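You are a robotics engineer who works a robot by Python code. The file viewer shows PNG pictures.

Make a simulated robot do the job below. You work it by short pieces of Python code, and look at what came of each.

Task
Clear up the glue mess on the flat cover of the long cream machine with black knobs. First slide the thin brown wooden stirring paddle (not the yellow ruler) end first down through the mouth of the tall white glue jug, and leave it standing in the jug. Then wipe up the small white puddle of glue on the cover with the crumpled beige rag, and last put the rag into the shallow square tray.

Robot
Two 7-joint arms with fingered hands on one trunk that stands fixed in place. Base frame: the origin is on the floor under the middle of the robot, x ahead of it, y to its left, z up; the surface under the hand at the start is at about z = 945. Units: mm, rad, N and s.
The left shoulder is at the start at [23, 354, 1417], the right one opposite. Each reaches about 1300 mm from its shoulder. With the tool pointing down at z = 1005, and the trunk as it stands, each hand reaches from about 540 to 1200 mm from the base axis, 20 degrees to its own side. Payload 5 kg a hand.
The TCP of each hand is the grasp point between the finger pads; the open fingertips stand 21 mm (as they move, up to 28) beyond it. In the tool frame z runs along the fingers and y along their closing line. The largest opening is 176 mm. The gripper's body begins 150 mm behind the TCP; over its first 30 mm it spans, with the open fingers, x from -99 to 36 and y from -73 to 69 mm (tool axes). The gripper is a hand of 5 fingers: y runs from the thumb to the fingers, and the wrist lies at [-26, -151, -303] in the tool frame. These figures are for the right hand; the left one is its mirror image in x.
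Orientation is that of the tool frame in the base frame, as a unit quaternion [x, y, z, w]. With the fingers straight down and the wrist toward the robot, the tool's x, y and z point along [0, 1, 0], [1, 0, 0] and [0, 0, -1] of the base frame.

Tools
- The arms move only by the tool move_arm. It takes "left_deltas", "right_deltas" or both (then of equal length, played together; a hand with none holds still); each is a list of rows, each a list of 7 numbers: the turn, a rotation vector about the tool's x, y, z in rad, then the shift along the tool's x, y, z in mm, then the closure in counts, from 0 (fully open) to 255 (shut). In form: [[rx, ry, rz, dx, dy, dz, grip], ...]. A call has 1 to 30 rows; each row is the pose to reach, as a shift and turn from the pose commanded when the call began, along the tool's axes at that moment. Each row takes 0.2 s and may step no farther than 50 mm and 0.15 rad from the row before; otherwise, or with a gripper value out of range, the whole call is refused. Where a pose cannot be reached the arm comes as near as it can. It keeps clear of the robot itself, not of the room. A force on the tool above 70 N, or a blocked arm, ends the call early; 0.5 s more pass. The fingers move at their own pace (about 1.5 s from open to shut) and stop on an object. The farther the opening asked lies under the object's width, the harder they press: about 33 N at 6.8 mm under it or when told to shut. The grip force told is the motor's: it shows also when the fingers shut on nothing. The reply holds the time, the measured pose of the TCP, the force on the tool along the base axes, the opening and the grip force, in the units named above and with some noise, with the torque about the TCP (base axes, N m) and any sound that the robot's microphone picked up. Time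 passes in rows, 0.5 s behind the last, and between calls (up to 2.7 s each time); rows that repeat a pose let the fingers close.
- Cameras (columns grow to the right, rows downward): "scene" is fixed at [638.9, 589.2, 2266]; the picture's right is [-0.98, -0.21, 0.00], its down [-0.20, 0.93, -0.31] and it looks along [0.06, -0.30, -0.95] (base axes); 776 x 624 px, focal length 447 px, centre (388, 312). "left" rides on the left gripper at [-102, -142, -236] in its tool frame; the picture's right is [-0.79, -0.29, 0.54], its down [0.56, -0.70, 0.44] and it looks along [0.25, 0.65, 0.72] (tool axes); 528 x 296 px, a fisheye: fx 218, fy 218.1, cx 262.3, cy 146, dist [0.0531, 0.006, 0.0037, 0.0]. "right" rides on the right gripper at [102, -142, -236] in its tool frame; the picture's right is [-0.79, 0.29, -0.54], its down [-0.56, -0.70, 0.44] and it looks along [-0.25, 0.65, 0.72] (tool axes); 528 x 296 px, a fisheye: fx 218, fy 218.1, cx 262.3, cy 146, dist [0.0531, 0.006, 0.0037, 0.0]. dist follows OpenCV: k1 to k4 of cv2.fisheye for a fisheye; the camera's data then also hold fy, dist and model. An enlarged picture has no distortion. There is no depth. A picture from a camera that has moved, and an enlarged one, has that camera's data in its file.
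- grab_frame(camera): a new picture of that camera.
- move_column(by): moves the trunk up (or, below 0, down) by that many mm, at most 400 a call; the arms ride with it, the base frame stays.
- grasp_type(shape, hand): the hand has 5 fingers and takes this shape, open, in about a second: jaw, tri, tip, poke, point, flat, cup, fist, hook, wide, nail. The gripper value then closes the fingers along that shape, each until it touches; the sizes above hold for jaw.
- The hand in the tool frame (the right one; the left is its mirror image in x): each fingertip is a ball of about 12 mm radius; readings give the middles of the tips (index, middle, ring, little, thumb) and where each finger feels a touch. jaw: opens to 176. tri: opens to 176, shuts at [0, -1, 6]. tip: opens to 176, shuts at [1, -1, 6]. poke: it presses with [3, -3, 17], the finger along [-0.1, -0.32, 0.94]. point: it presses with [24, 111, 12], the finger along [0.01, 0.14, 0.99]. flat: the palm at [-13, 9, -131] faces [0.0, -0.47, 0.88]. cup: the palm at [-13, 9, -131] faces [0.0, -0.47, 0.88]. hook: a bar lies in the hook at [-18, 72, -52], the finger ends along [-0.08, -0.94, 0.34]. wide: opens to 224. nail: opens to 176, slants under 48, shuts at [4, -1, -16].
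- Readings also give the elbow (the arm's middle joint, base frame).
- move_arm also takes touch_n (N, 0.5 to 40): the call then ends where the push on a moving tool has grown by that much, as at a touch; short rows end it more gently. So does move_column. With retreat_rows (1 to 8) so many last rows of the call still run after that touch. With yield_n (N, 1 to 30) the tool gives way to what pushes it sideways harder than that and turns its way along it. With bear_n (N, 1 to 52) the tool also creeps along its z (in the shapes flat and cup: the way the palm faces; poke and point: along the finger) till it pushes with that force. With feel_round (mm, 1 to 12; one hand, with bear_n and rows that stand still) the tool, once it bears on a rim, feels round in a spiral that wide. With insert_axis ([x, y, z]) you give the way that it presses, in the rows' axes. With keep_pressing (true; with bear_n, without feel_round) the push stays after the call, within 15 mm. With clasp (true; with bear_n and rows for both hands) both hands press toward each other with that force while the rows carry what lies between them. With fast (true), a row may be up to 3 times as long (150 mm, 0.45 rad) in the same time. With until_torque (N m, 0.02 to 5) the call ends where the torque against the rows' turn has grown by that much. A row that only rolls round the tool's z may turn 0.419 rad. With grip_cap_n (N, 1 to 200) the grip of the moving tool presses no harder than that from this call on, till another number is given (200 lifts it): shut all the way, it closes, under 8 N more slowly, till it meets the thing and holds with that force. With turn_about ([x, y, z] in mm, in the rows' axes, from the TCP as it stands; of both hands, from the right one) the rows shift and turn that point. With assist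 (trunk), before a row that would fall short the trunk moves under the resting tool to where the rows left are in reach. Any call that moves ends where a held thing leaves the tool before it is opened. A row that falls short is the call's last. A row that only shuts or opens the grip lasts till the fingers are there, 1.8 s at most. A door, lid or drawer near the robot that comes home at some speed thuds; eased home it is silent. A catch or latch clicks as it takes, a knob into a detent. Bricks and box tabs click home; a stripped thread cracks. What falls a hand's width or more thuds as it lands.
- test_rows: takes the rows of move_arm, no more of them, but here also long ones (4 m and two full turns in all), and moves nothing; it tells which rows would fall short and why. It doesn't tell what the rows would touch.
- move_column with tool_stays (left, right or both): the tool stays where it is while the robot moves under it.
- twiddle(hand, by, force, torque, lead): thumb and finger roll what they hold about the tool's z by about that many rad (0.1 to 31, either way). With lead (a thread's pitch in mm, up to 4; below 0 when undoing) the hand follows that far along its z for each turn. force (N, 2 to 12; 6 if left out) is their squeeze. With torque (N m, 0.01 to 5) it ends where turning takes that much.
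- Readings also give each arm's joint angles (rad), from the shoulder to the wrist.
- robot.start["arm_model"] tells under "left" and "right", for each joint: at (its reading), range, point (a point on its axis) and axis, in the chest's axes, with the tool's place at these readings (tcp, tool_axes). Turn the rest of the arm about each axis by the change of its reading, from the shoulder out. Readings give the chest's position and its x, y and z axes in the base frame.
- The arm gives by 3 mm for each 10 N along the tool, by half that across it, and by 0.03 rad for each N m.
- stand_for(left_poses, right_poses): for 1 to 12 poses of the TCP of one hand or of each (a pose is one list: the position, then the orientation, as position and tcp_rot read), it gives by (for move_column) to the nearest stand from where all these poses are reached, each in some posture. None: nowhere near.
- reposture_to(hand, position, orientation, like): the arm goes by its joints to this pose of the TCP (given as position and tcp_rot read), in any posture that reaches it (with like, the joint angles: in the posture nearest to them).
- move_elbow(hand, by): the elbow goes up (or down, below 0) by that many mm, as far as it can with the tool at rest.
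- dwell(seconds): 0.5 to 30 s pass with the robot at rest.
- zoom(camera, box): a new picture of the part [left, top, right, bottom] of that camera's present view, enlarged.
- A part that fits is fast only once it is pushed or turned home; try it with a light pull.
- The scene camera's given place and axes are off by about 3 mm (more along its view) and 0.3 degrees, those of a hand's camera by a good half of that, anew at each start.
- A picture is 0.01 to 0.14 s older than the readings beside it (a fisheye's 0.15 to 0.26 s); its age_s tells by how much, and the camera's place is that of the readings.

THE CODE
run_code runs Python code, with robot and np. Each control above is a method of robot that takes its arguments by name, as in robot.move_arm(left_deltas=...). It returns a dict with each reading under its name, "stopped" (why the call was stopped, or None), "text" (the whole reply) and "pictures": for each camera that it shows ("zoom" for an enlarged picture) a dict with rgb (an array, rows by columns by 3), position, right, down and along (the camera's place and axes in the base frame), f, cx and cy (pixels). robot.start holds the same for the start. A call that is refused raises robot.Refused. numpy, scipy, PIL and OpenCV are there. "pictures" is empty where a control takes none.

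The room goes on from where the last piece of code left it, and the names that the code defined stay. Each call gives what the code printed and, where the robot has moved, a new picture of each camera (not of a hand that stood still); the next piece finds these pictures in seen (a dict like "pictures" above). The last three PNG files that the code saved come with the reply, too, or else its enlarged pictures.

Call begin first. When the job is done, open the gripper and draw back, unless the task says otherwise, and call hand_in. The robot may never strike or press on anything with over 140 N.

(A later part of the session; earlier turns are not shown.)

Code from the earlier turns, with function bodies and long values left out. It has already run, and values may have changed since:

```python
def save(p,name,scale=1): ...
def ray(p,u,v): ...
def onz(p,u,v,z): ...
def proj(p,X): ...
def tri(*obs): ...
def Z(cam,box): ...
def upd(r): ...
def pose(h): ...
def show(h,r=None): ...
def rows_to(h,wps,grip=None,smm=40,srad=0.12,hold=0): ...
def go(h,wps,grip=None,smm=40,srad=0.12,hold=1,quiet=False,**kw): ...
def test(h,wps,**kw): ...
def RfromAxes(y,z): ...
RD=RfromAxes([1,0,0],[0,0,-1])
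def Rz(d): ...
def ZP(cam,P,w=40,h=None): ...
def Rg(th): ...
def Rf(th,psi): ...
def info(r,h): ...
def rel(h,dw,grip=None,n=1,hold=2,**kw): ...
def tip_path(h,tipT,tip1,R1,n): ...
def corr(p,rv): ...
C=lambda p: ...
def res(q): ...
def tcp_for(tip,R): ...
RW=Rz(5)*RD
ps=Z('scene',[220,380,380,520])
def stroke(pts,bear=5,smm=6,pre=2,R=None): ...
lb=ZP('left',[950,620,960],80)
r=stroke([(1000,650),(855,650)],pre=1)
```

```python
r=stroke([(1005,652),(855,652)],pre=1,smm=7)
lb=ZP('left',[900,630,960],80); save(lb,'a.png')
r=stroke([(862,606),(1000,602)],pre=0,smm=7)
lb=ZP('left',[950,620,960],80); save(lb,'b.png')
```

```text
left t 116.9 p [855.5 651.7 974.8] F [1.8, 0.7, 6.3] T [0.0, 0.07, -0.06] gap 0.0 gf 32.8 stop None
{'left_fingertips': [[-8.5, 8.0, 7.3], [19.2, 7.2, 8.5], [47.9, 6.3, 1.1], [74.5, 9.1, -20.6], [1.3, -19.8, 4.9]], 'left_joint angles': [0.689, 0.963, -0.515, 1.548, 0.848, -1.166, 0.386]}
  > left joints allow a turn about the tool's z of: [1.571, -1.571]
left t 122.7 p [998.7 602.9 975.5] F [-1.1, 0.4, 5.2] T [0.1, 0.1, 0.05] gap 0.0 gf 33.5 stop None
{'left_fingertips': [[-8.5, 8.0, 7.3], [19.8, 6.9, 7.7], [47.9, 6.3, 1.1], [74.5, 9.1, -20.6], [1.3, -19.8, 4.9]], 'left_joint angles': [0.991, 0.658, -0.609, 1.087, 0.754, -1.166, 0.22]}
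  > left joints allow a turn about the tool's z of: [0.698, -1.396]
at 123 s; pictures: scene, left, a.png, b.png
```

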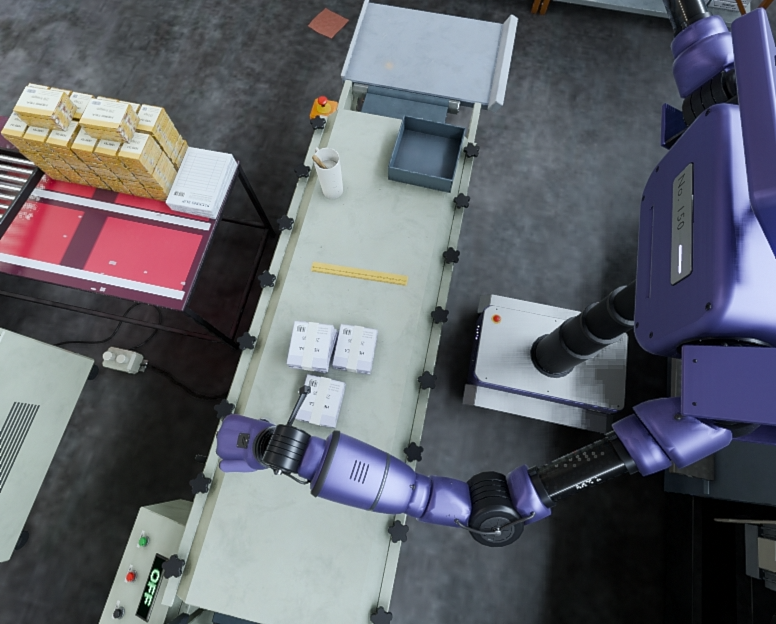

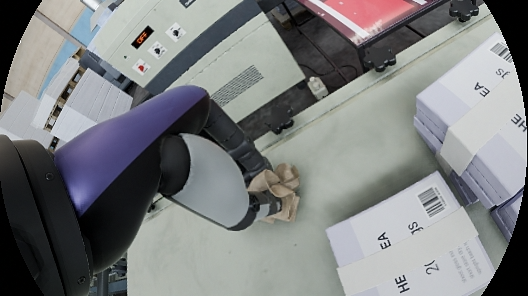

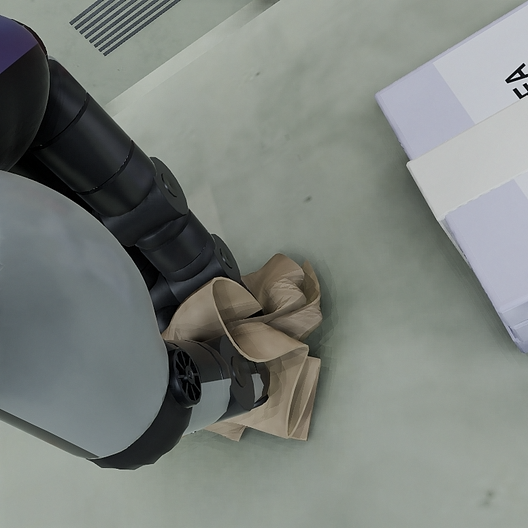

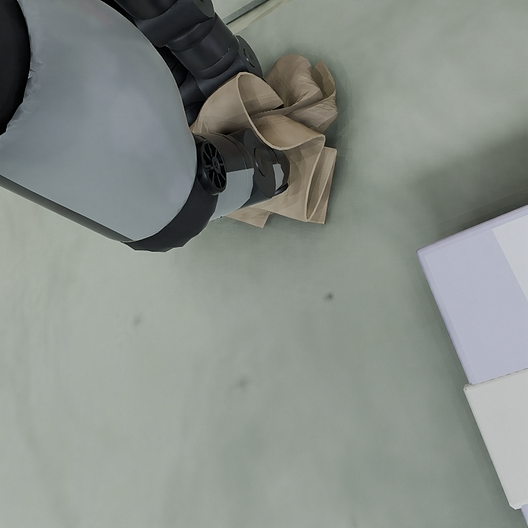

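```python
r=stroke([(1005,634),(850,634)],pre=0,smm=7)
p,R=pose('left')
r=go('left',[(p+[0,0,60],RW),([850,800,1120],RW)],smm=20,hold=2)
lb=ZP('left',[935,630,945],45); save(lb,'a.png')
ps=Z('scene',[235,400,345,490]); save(ps,'b.png')
print(proj(lb,[930,629,945]),proj(C(ps),[930,629,945]))
```

```text
left t 128.8 p [850.3 632.6 976.4] F [0.7, -0.9, 5.0] T [0.09, -0.01, -0.02] gap 0.0 gf 32.2 stop None
{'left_fingertips': [[-8.5, 8.0, 7.3], [18.9, 8.3, 8.0], [47.9, 6.3, 1.1], [74.5, 9.1, -20.6], [1.3, -19.8, 4.9]], 'left_joint angles': [0.658, 0.939, -0.475, 1.588, 0.81, -1.192, 0.401]}
  > left joints allow a turn about the tool's z of: [1.571, -1.571]
left t 132.1 p [ 850.9  802.4 1116.9] F [0.3, 0.2, -0.2] T [0.04, -0.06, 0.05] gap 0.0 gf 32.4 stop None
[247.371 278.235] [354.499 340.91 ]
at 132 s; pictures: scene, left, a.png, b.png
```

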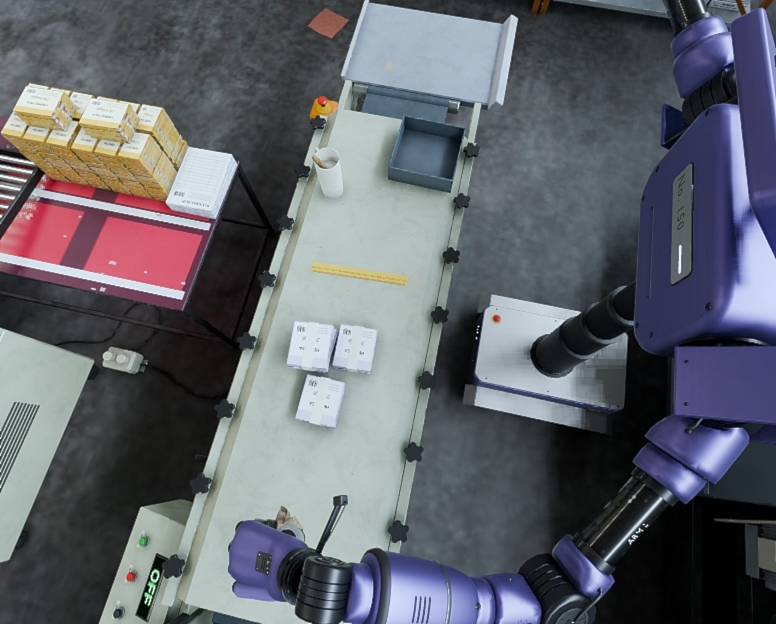

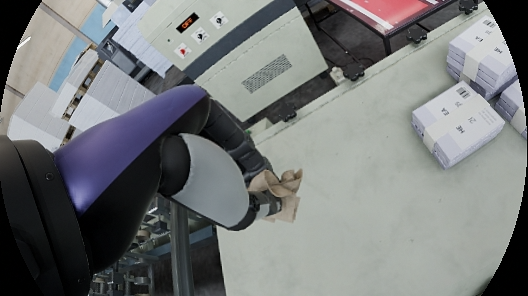

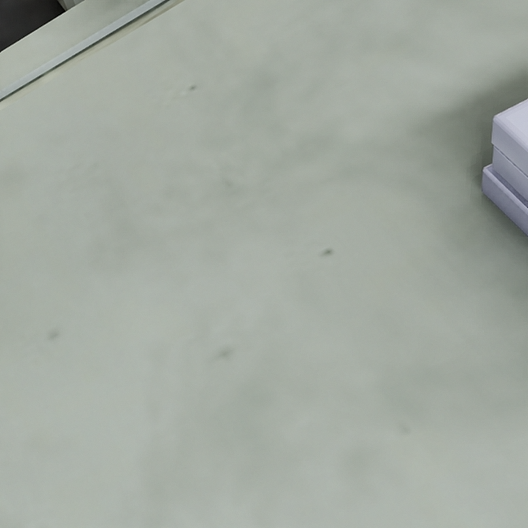

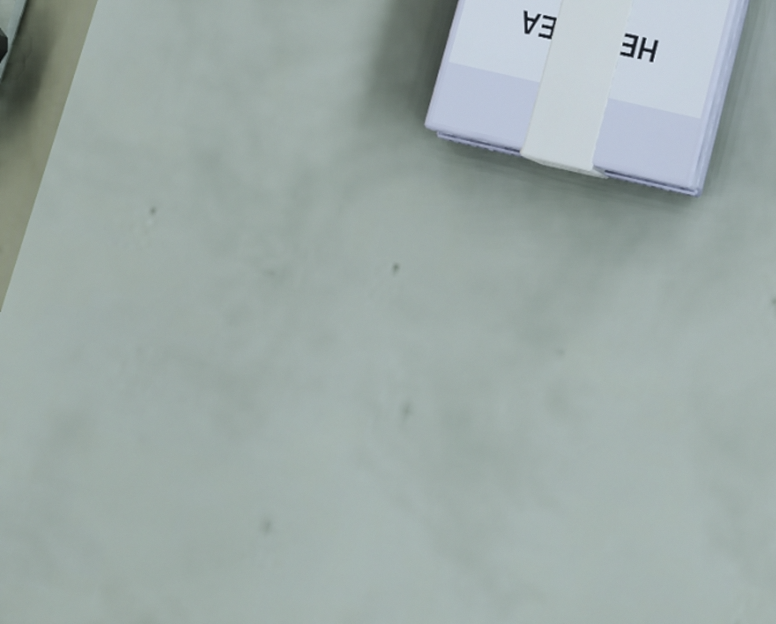

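```python
tr=ZP('right',[720,-405,980],62); save(tr,'a.png')
ts=Z('scene',[375,105,485,200]); save(ts,'b.png')
for yaw in (-30,-45,-60):
    RT=Rz(yaw)*RD
    print(yaw)
    test('left',[([800,750,1190],RW),([740,200,1190],Rz(yaw/2)*RD),([723,-405,1150],RT),([723,-405,985],RT)])
```

```text
-30
every row is in reach
left fingertips at the last pose, as now bent (base frame): [[720.0, -417.0, 976.0], [733.0, -392.0, 975.0], [747.0, -367.0, 982.0], [763.0, -345.0, 1004.0], [701.0, -395.0, 978.0]]
-45
every row is in reach
left fingertips at the last pose, as now bent (base frame): [[716.0, -417.0, 976.0], [736.0, -397.0, 975.0], [756.0, -376.0, 982.0], [777.0, -359.0, 1004.0], [705.0, -391.0, 978.0]]
-60
every row is in reach
left fingertips at the last pose, as now bent (base frame): [[713.0, -417.0, 976.0], [737.0, -402.0, 975.0], [762.0, -387.0, 982.0], [787.0, -376.0, 1004.0], [709.0, -388.0, 978.0]]
at 132 s; pictures: scene, a.png, b.png
```

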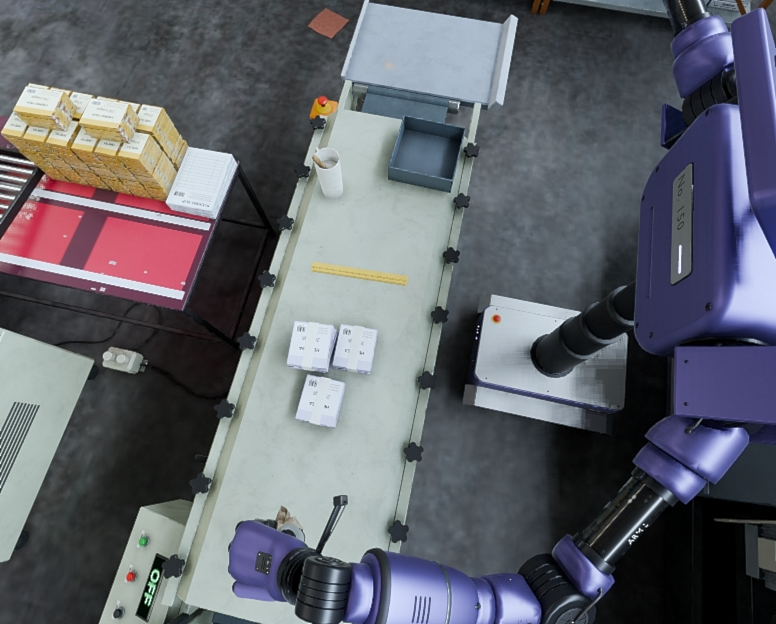

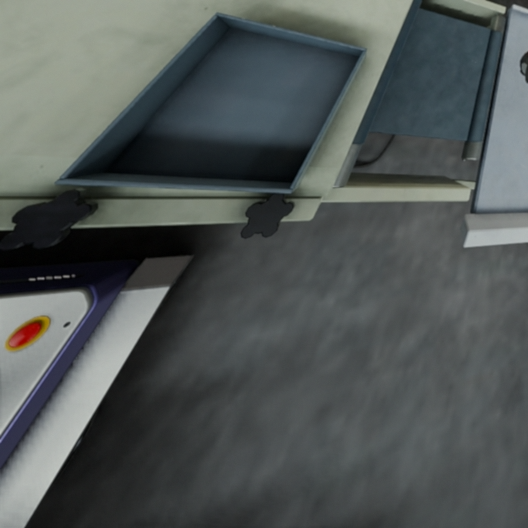

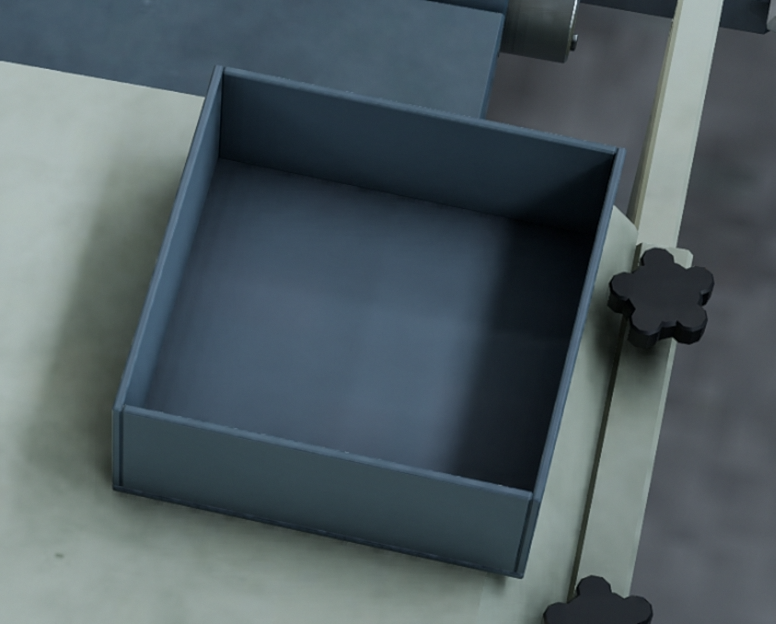

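```python
cs=[tri((tr,217,13),(C(ts),113,406)),tri((tr,367,50),(C(ts),217,66)),tri((tr,293,192),(C(ts),625,149)),tri((tr,56,183),(C(ts),541,497))]
print(cs); TC=np.mean([c[0] for c in cs],0); print(TC)
RT=Rz(-40)*RD
r=go('left',[([820,770,1190],RW),([740,200,1190],Rz(-20)*RD)],smm=35,srad=0.08,hold=0)
r=go('left',[([TC[0],TC[1],1130],RT)],smm=30,srad=0.08,hold=2);info(r,'left')
lb=ZP('left',[TC[0],TC[1],1000],80); save(lb,'a.png')
```

```text
[(array([ 835.715, -300.514, 1015.521]), [0.3, 0.3]), (array([ 827.517, -518.911, 1012.916]), [0.6, 0.6]), (array([ 610.828, -511.649, 1013.721]), [0.2, 0.2]), (array([ 618.029, -293.258, 1016.485]), [0.6, 0.6])]
[ 723.022 -406.083 1014.661]
left t 136.9 p [ 736.9  201.9 1189.9] F [-1.0, 0.4, -0.3] T [-0.14, -0.04, -0.02] gap 0.0 gf 33.1 stop None
left t 142.4 p [ 725.5 -408.  1129.8] F [-0.3, 0.2, -0.8] T [-0.02, -0.05, 0.04] gap 0.0 gf 32.9 stop None
{'left_mean force': [0.54, -0.62, 0.42], 'left_fingertips': [[-8.5, 8.0, 7.3], [19.1, 7.2, 8.2], [47.9, 6.3, 1.1], [74.5, 9.1, -20.6], [-1.2, -19.4, 4.7]], 'left_joint angles': [1.59, -0.333, -1.52, 1.049, 1.101, -1.119, 0.782]}
  > left joints allow a turn about the tool's z of: [0.698, -0.175]
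at 143 s; pictures: scene, left, a.png
```

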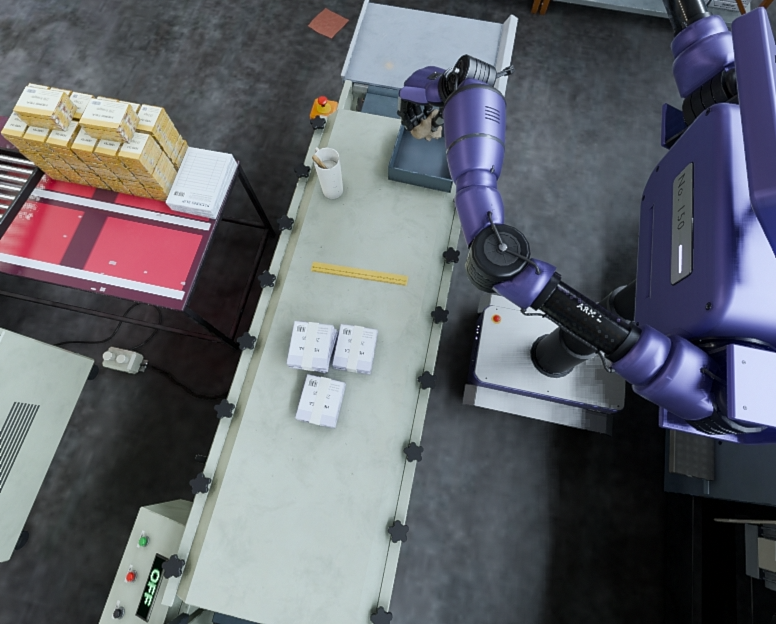

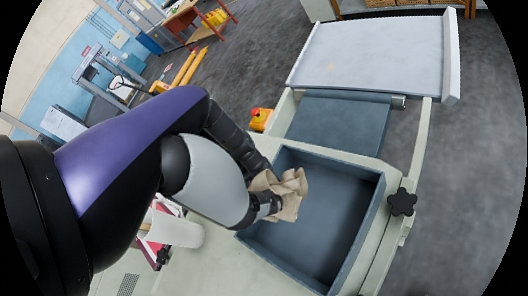

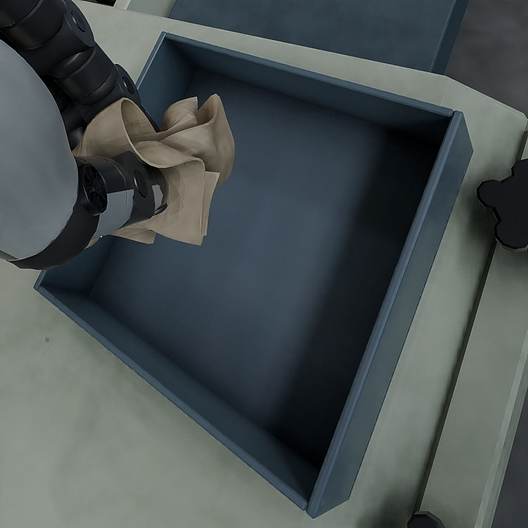

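```python
test('left',[([712,-410,1060],RT),([712,-410,980],RT)])
r=go('left',[([712,-410,1050],RT)],smm=15,hold=0)
r=go('left',[([712,-410,986],RT)],smm=5,hold=1,touch_n=2.5);info(r,'left')
lb=ZP('left',[TC[0],TC[1],990],90); save(lb,'a.png')
if pose('left')[0][2]<1000:
    r=rel('left',[0,0,0],grip=175,hold=3)
    lb=ZP('left',[TC[0],TC[1],990],90); save(lb,'b.png')
    r=rel('left',[0,0,75],n=8,hold=2)
    lb=ZP('left',[TC[0],TC[1],990],80); save(lb,'c.png')
```

```text
every row is in reach
left fingertips at the last pose, as now bent (base frame): [[712.0, -423.0, 975.0], [730.0, -401.0, 974.0], [747.0, -378.0, 981.0], [767.0, -359.0, 1003.0], [697.0, -399.0, 977.0]]
left t 144.4 p [ 712.3 -411.5 1050.1] F [0.8, -0.4, -0.1] T [0.02, -0.06, 0.06] gap 0.0 gf 33.4 stop None
left t 148.0 p [ 711.5 -408.8  988.2] F [0.3, -0.7, 2.3] T [0.02, 0.08, 0.05] gap 0.0 gf 33.1 stop stopped in row 14 (left hand): the force on the tool changed by as much as was asked; the commanded pose now lies on the row's line, as far along as the tool got
{'left_fingertips': [[-8.5, 8.0, 7.3], [19.1, 7.2, 8.2], [47.9, 6.3, 1.1], [74.5, 9.1, -20.6], [-1.2, -19.4, 4.7]], 'left_joint angles': [1.44, -0.342, -1.642, 1.037, 0.986, -1.007, 0.843]}
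  > left joints allow a turn about the tool's z of: [0.698, -0.175]
left t 150.2 p [ 712.7 -408.8  988.8] F [-0.8, 0.7, -0.5] T [-0.03, -0.04, 0.0] gap 55.3 gf 0.0 stop None
{'left_mean force': [0.02, -0.1, 0.18], 'left_fingertips': [[-10.2, 39.8, 6.6], [19.3, 39.5, 7.7], [47.9, 41.0, 0.8], [74.8, 43.6, -21.3], [0.4, -42.0, 5.3]], 'left_joint angles': [1.442, -0.34, -1.642, 1.038, 0.984, -1.007, 0.845]}
  > left joints allow a turn about the tool's z of: [0.698, -0.175]
left t 152.4 p [ 712.3 -408.3 1063. ] F [-0.1, -0.2, -0.3] T [0.0, 0.0, 0.02] gap 55.3 gf 0.0 stop None
{'left_mean force': [0.27, 0.14, 0.25], 'left_fingertips': [[-10.2, 39.8, 6.6], [19.3, 39.5, 7.7], [47.9, 41.0, 0.8], [74.8, 43.6, -21.3], [0.4, -42.0, 5.3]], 'left_joint angles': [1.529, -0.332, -1.578, 1.073, 1.051, -1.08, 0.822]}
  > left joints allow a turn about the tool's z of: [0.698, -0.175]
at 152 s; pictures: scene, left, a.png, b.png, c.png
```

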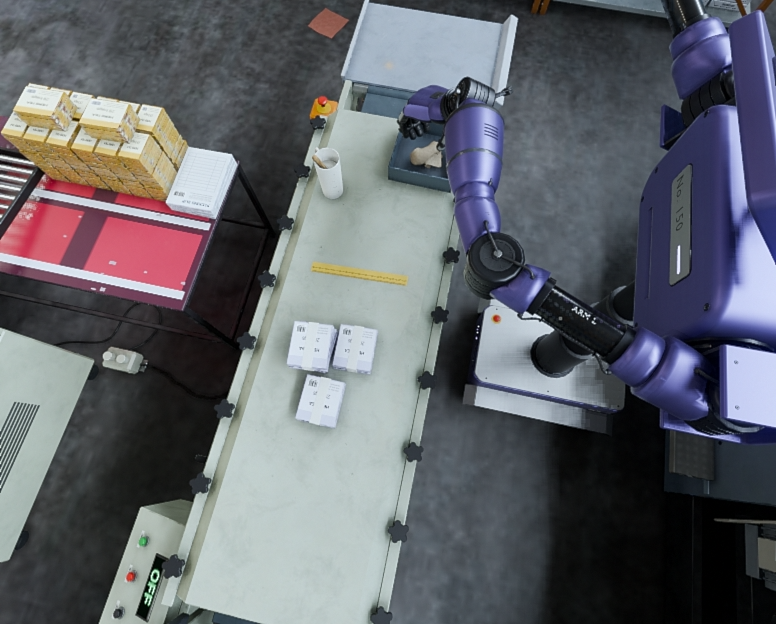

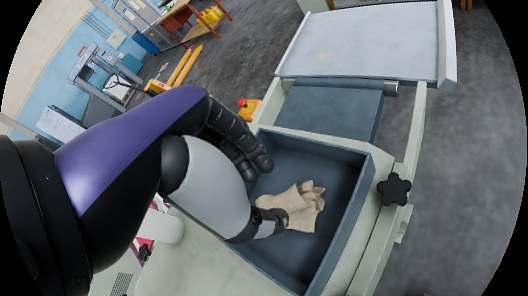

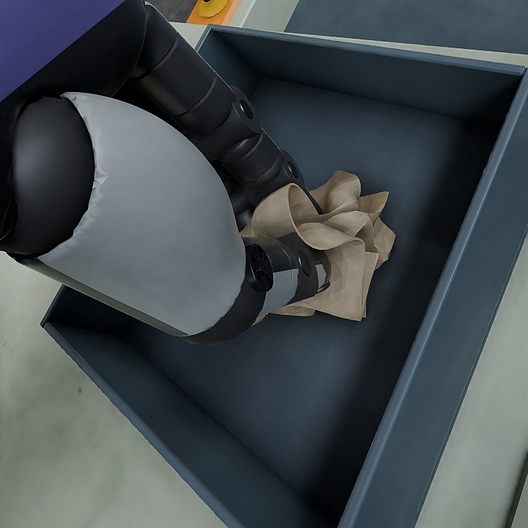

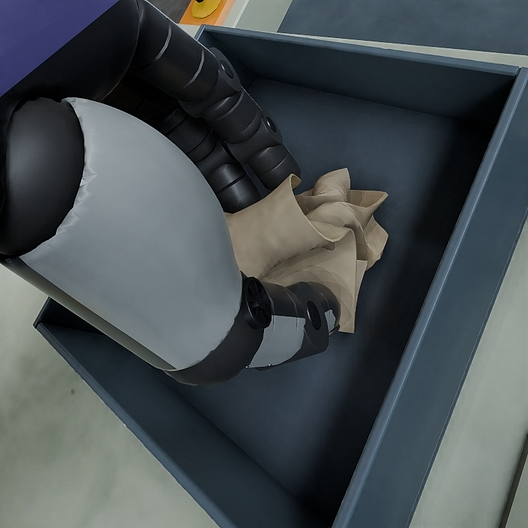

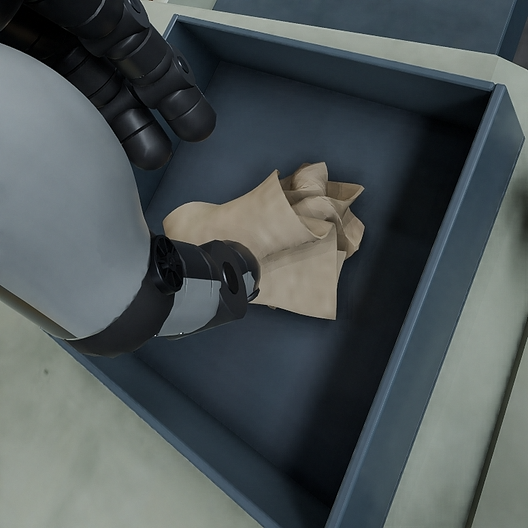

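```python
r=go('left',[([712,-400,1200],RT),([740,200,1280],Rz(-15)*RD)],smm=35,srad=0.08,hold=0)
r=go('left',[([760,800,1330],Rz(15)*RD)],grip=0,smm=35,srad=0.08,hold=1)
r=rel('right',[0,0,0],grip=0,hold=2)
upd(robot.dwell(seconds=3))
f1=Z('scene',[290,100,490,300]); save(f1,'a.png')
f2=Z('scene',[220,360,400,560]); save(f2,'b.png')
f3=ZP('right',[900,-290,1020],60); save(f3,'c.png')
```

```text
left t 157.3 p [ 741.8  199.4 1282.9] F [0.2, -0.8, -0.3] T [0.15, 0.12, 0.0] gap 54.8 gf 0.1 stop None
left t 161.6 p [ 757.1  799.2 1331.8] F [-0.3, -0.3, 0.8] T [0.14, -0.05, 0.04] gap 168.5 gf 0.1 stop None
right t 167.4 p [ 799.7 -699.9 1399.3] F [0.0, -1.1, 0.5] T [-0.03, 0.02, -0.01] gap 167.5 gf 0.1 stop None
{'right_mean force': [-0.08, 0.01, -0.02], 'right_fingertips': [[-0.1, 98.0, 6.4], [-14.8, -5.8, -82.3], [-43.9, -11.6, -96.3], [-64.0, -13.4, -108.3], [-0.6, -102.3, 4.5]], 'right_joint angles': [1.908, 1.182, -1.386, 1.527, -1.838, 1.51, -2.574]}
  > right joints allow a turn about the tool's z of: [1.92, -0.349]
at 173 s; pictures: scene, right, left, a.png, b.png, c.png
```

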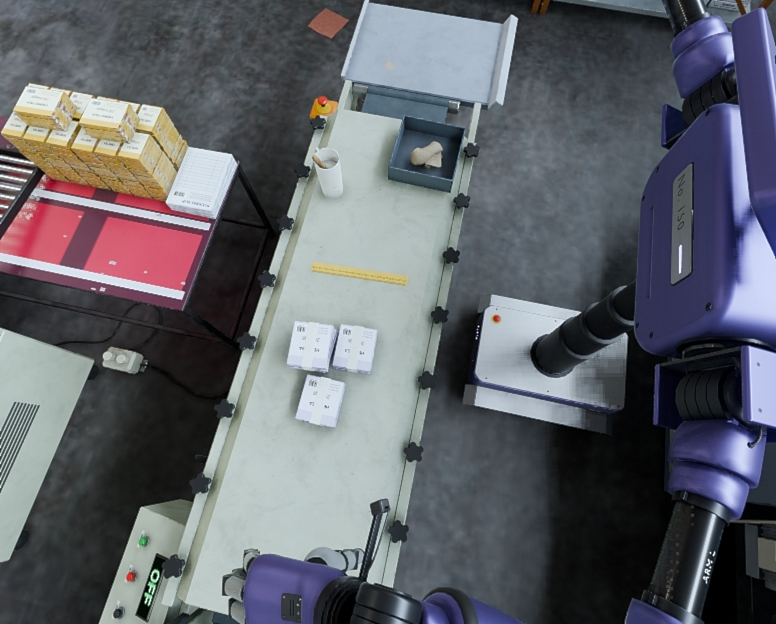

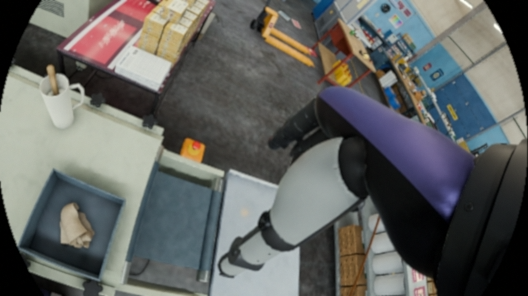

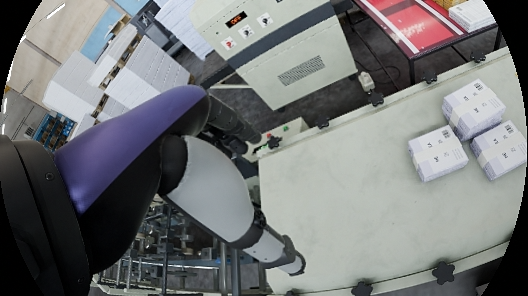

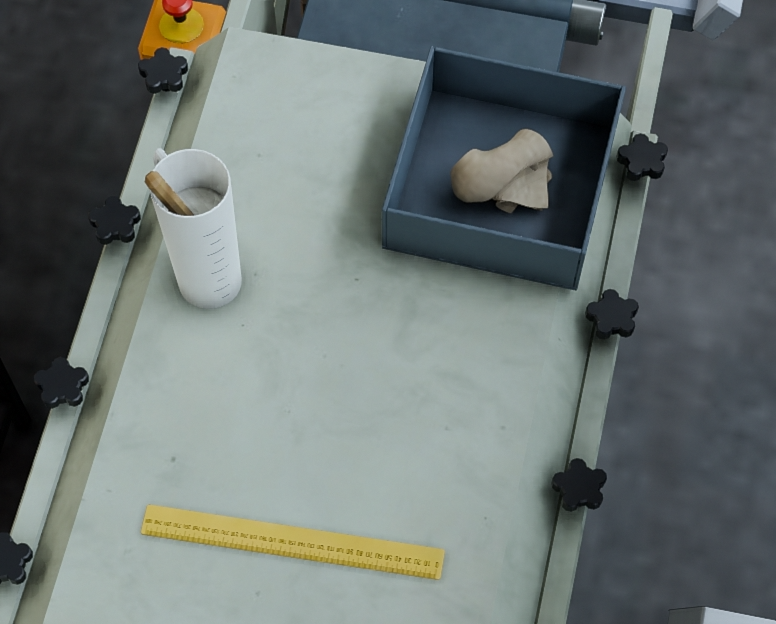

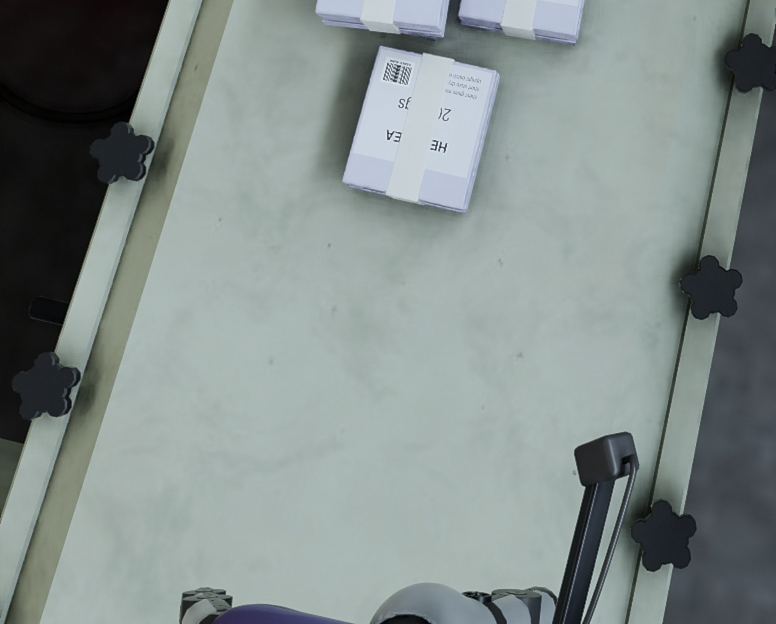

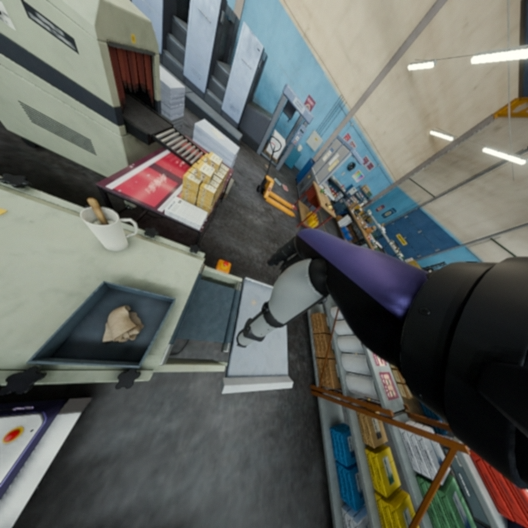

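Request:
hand_in()

```text
Handed in.
```

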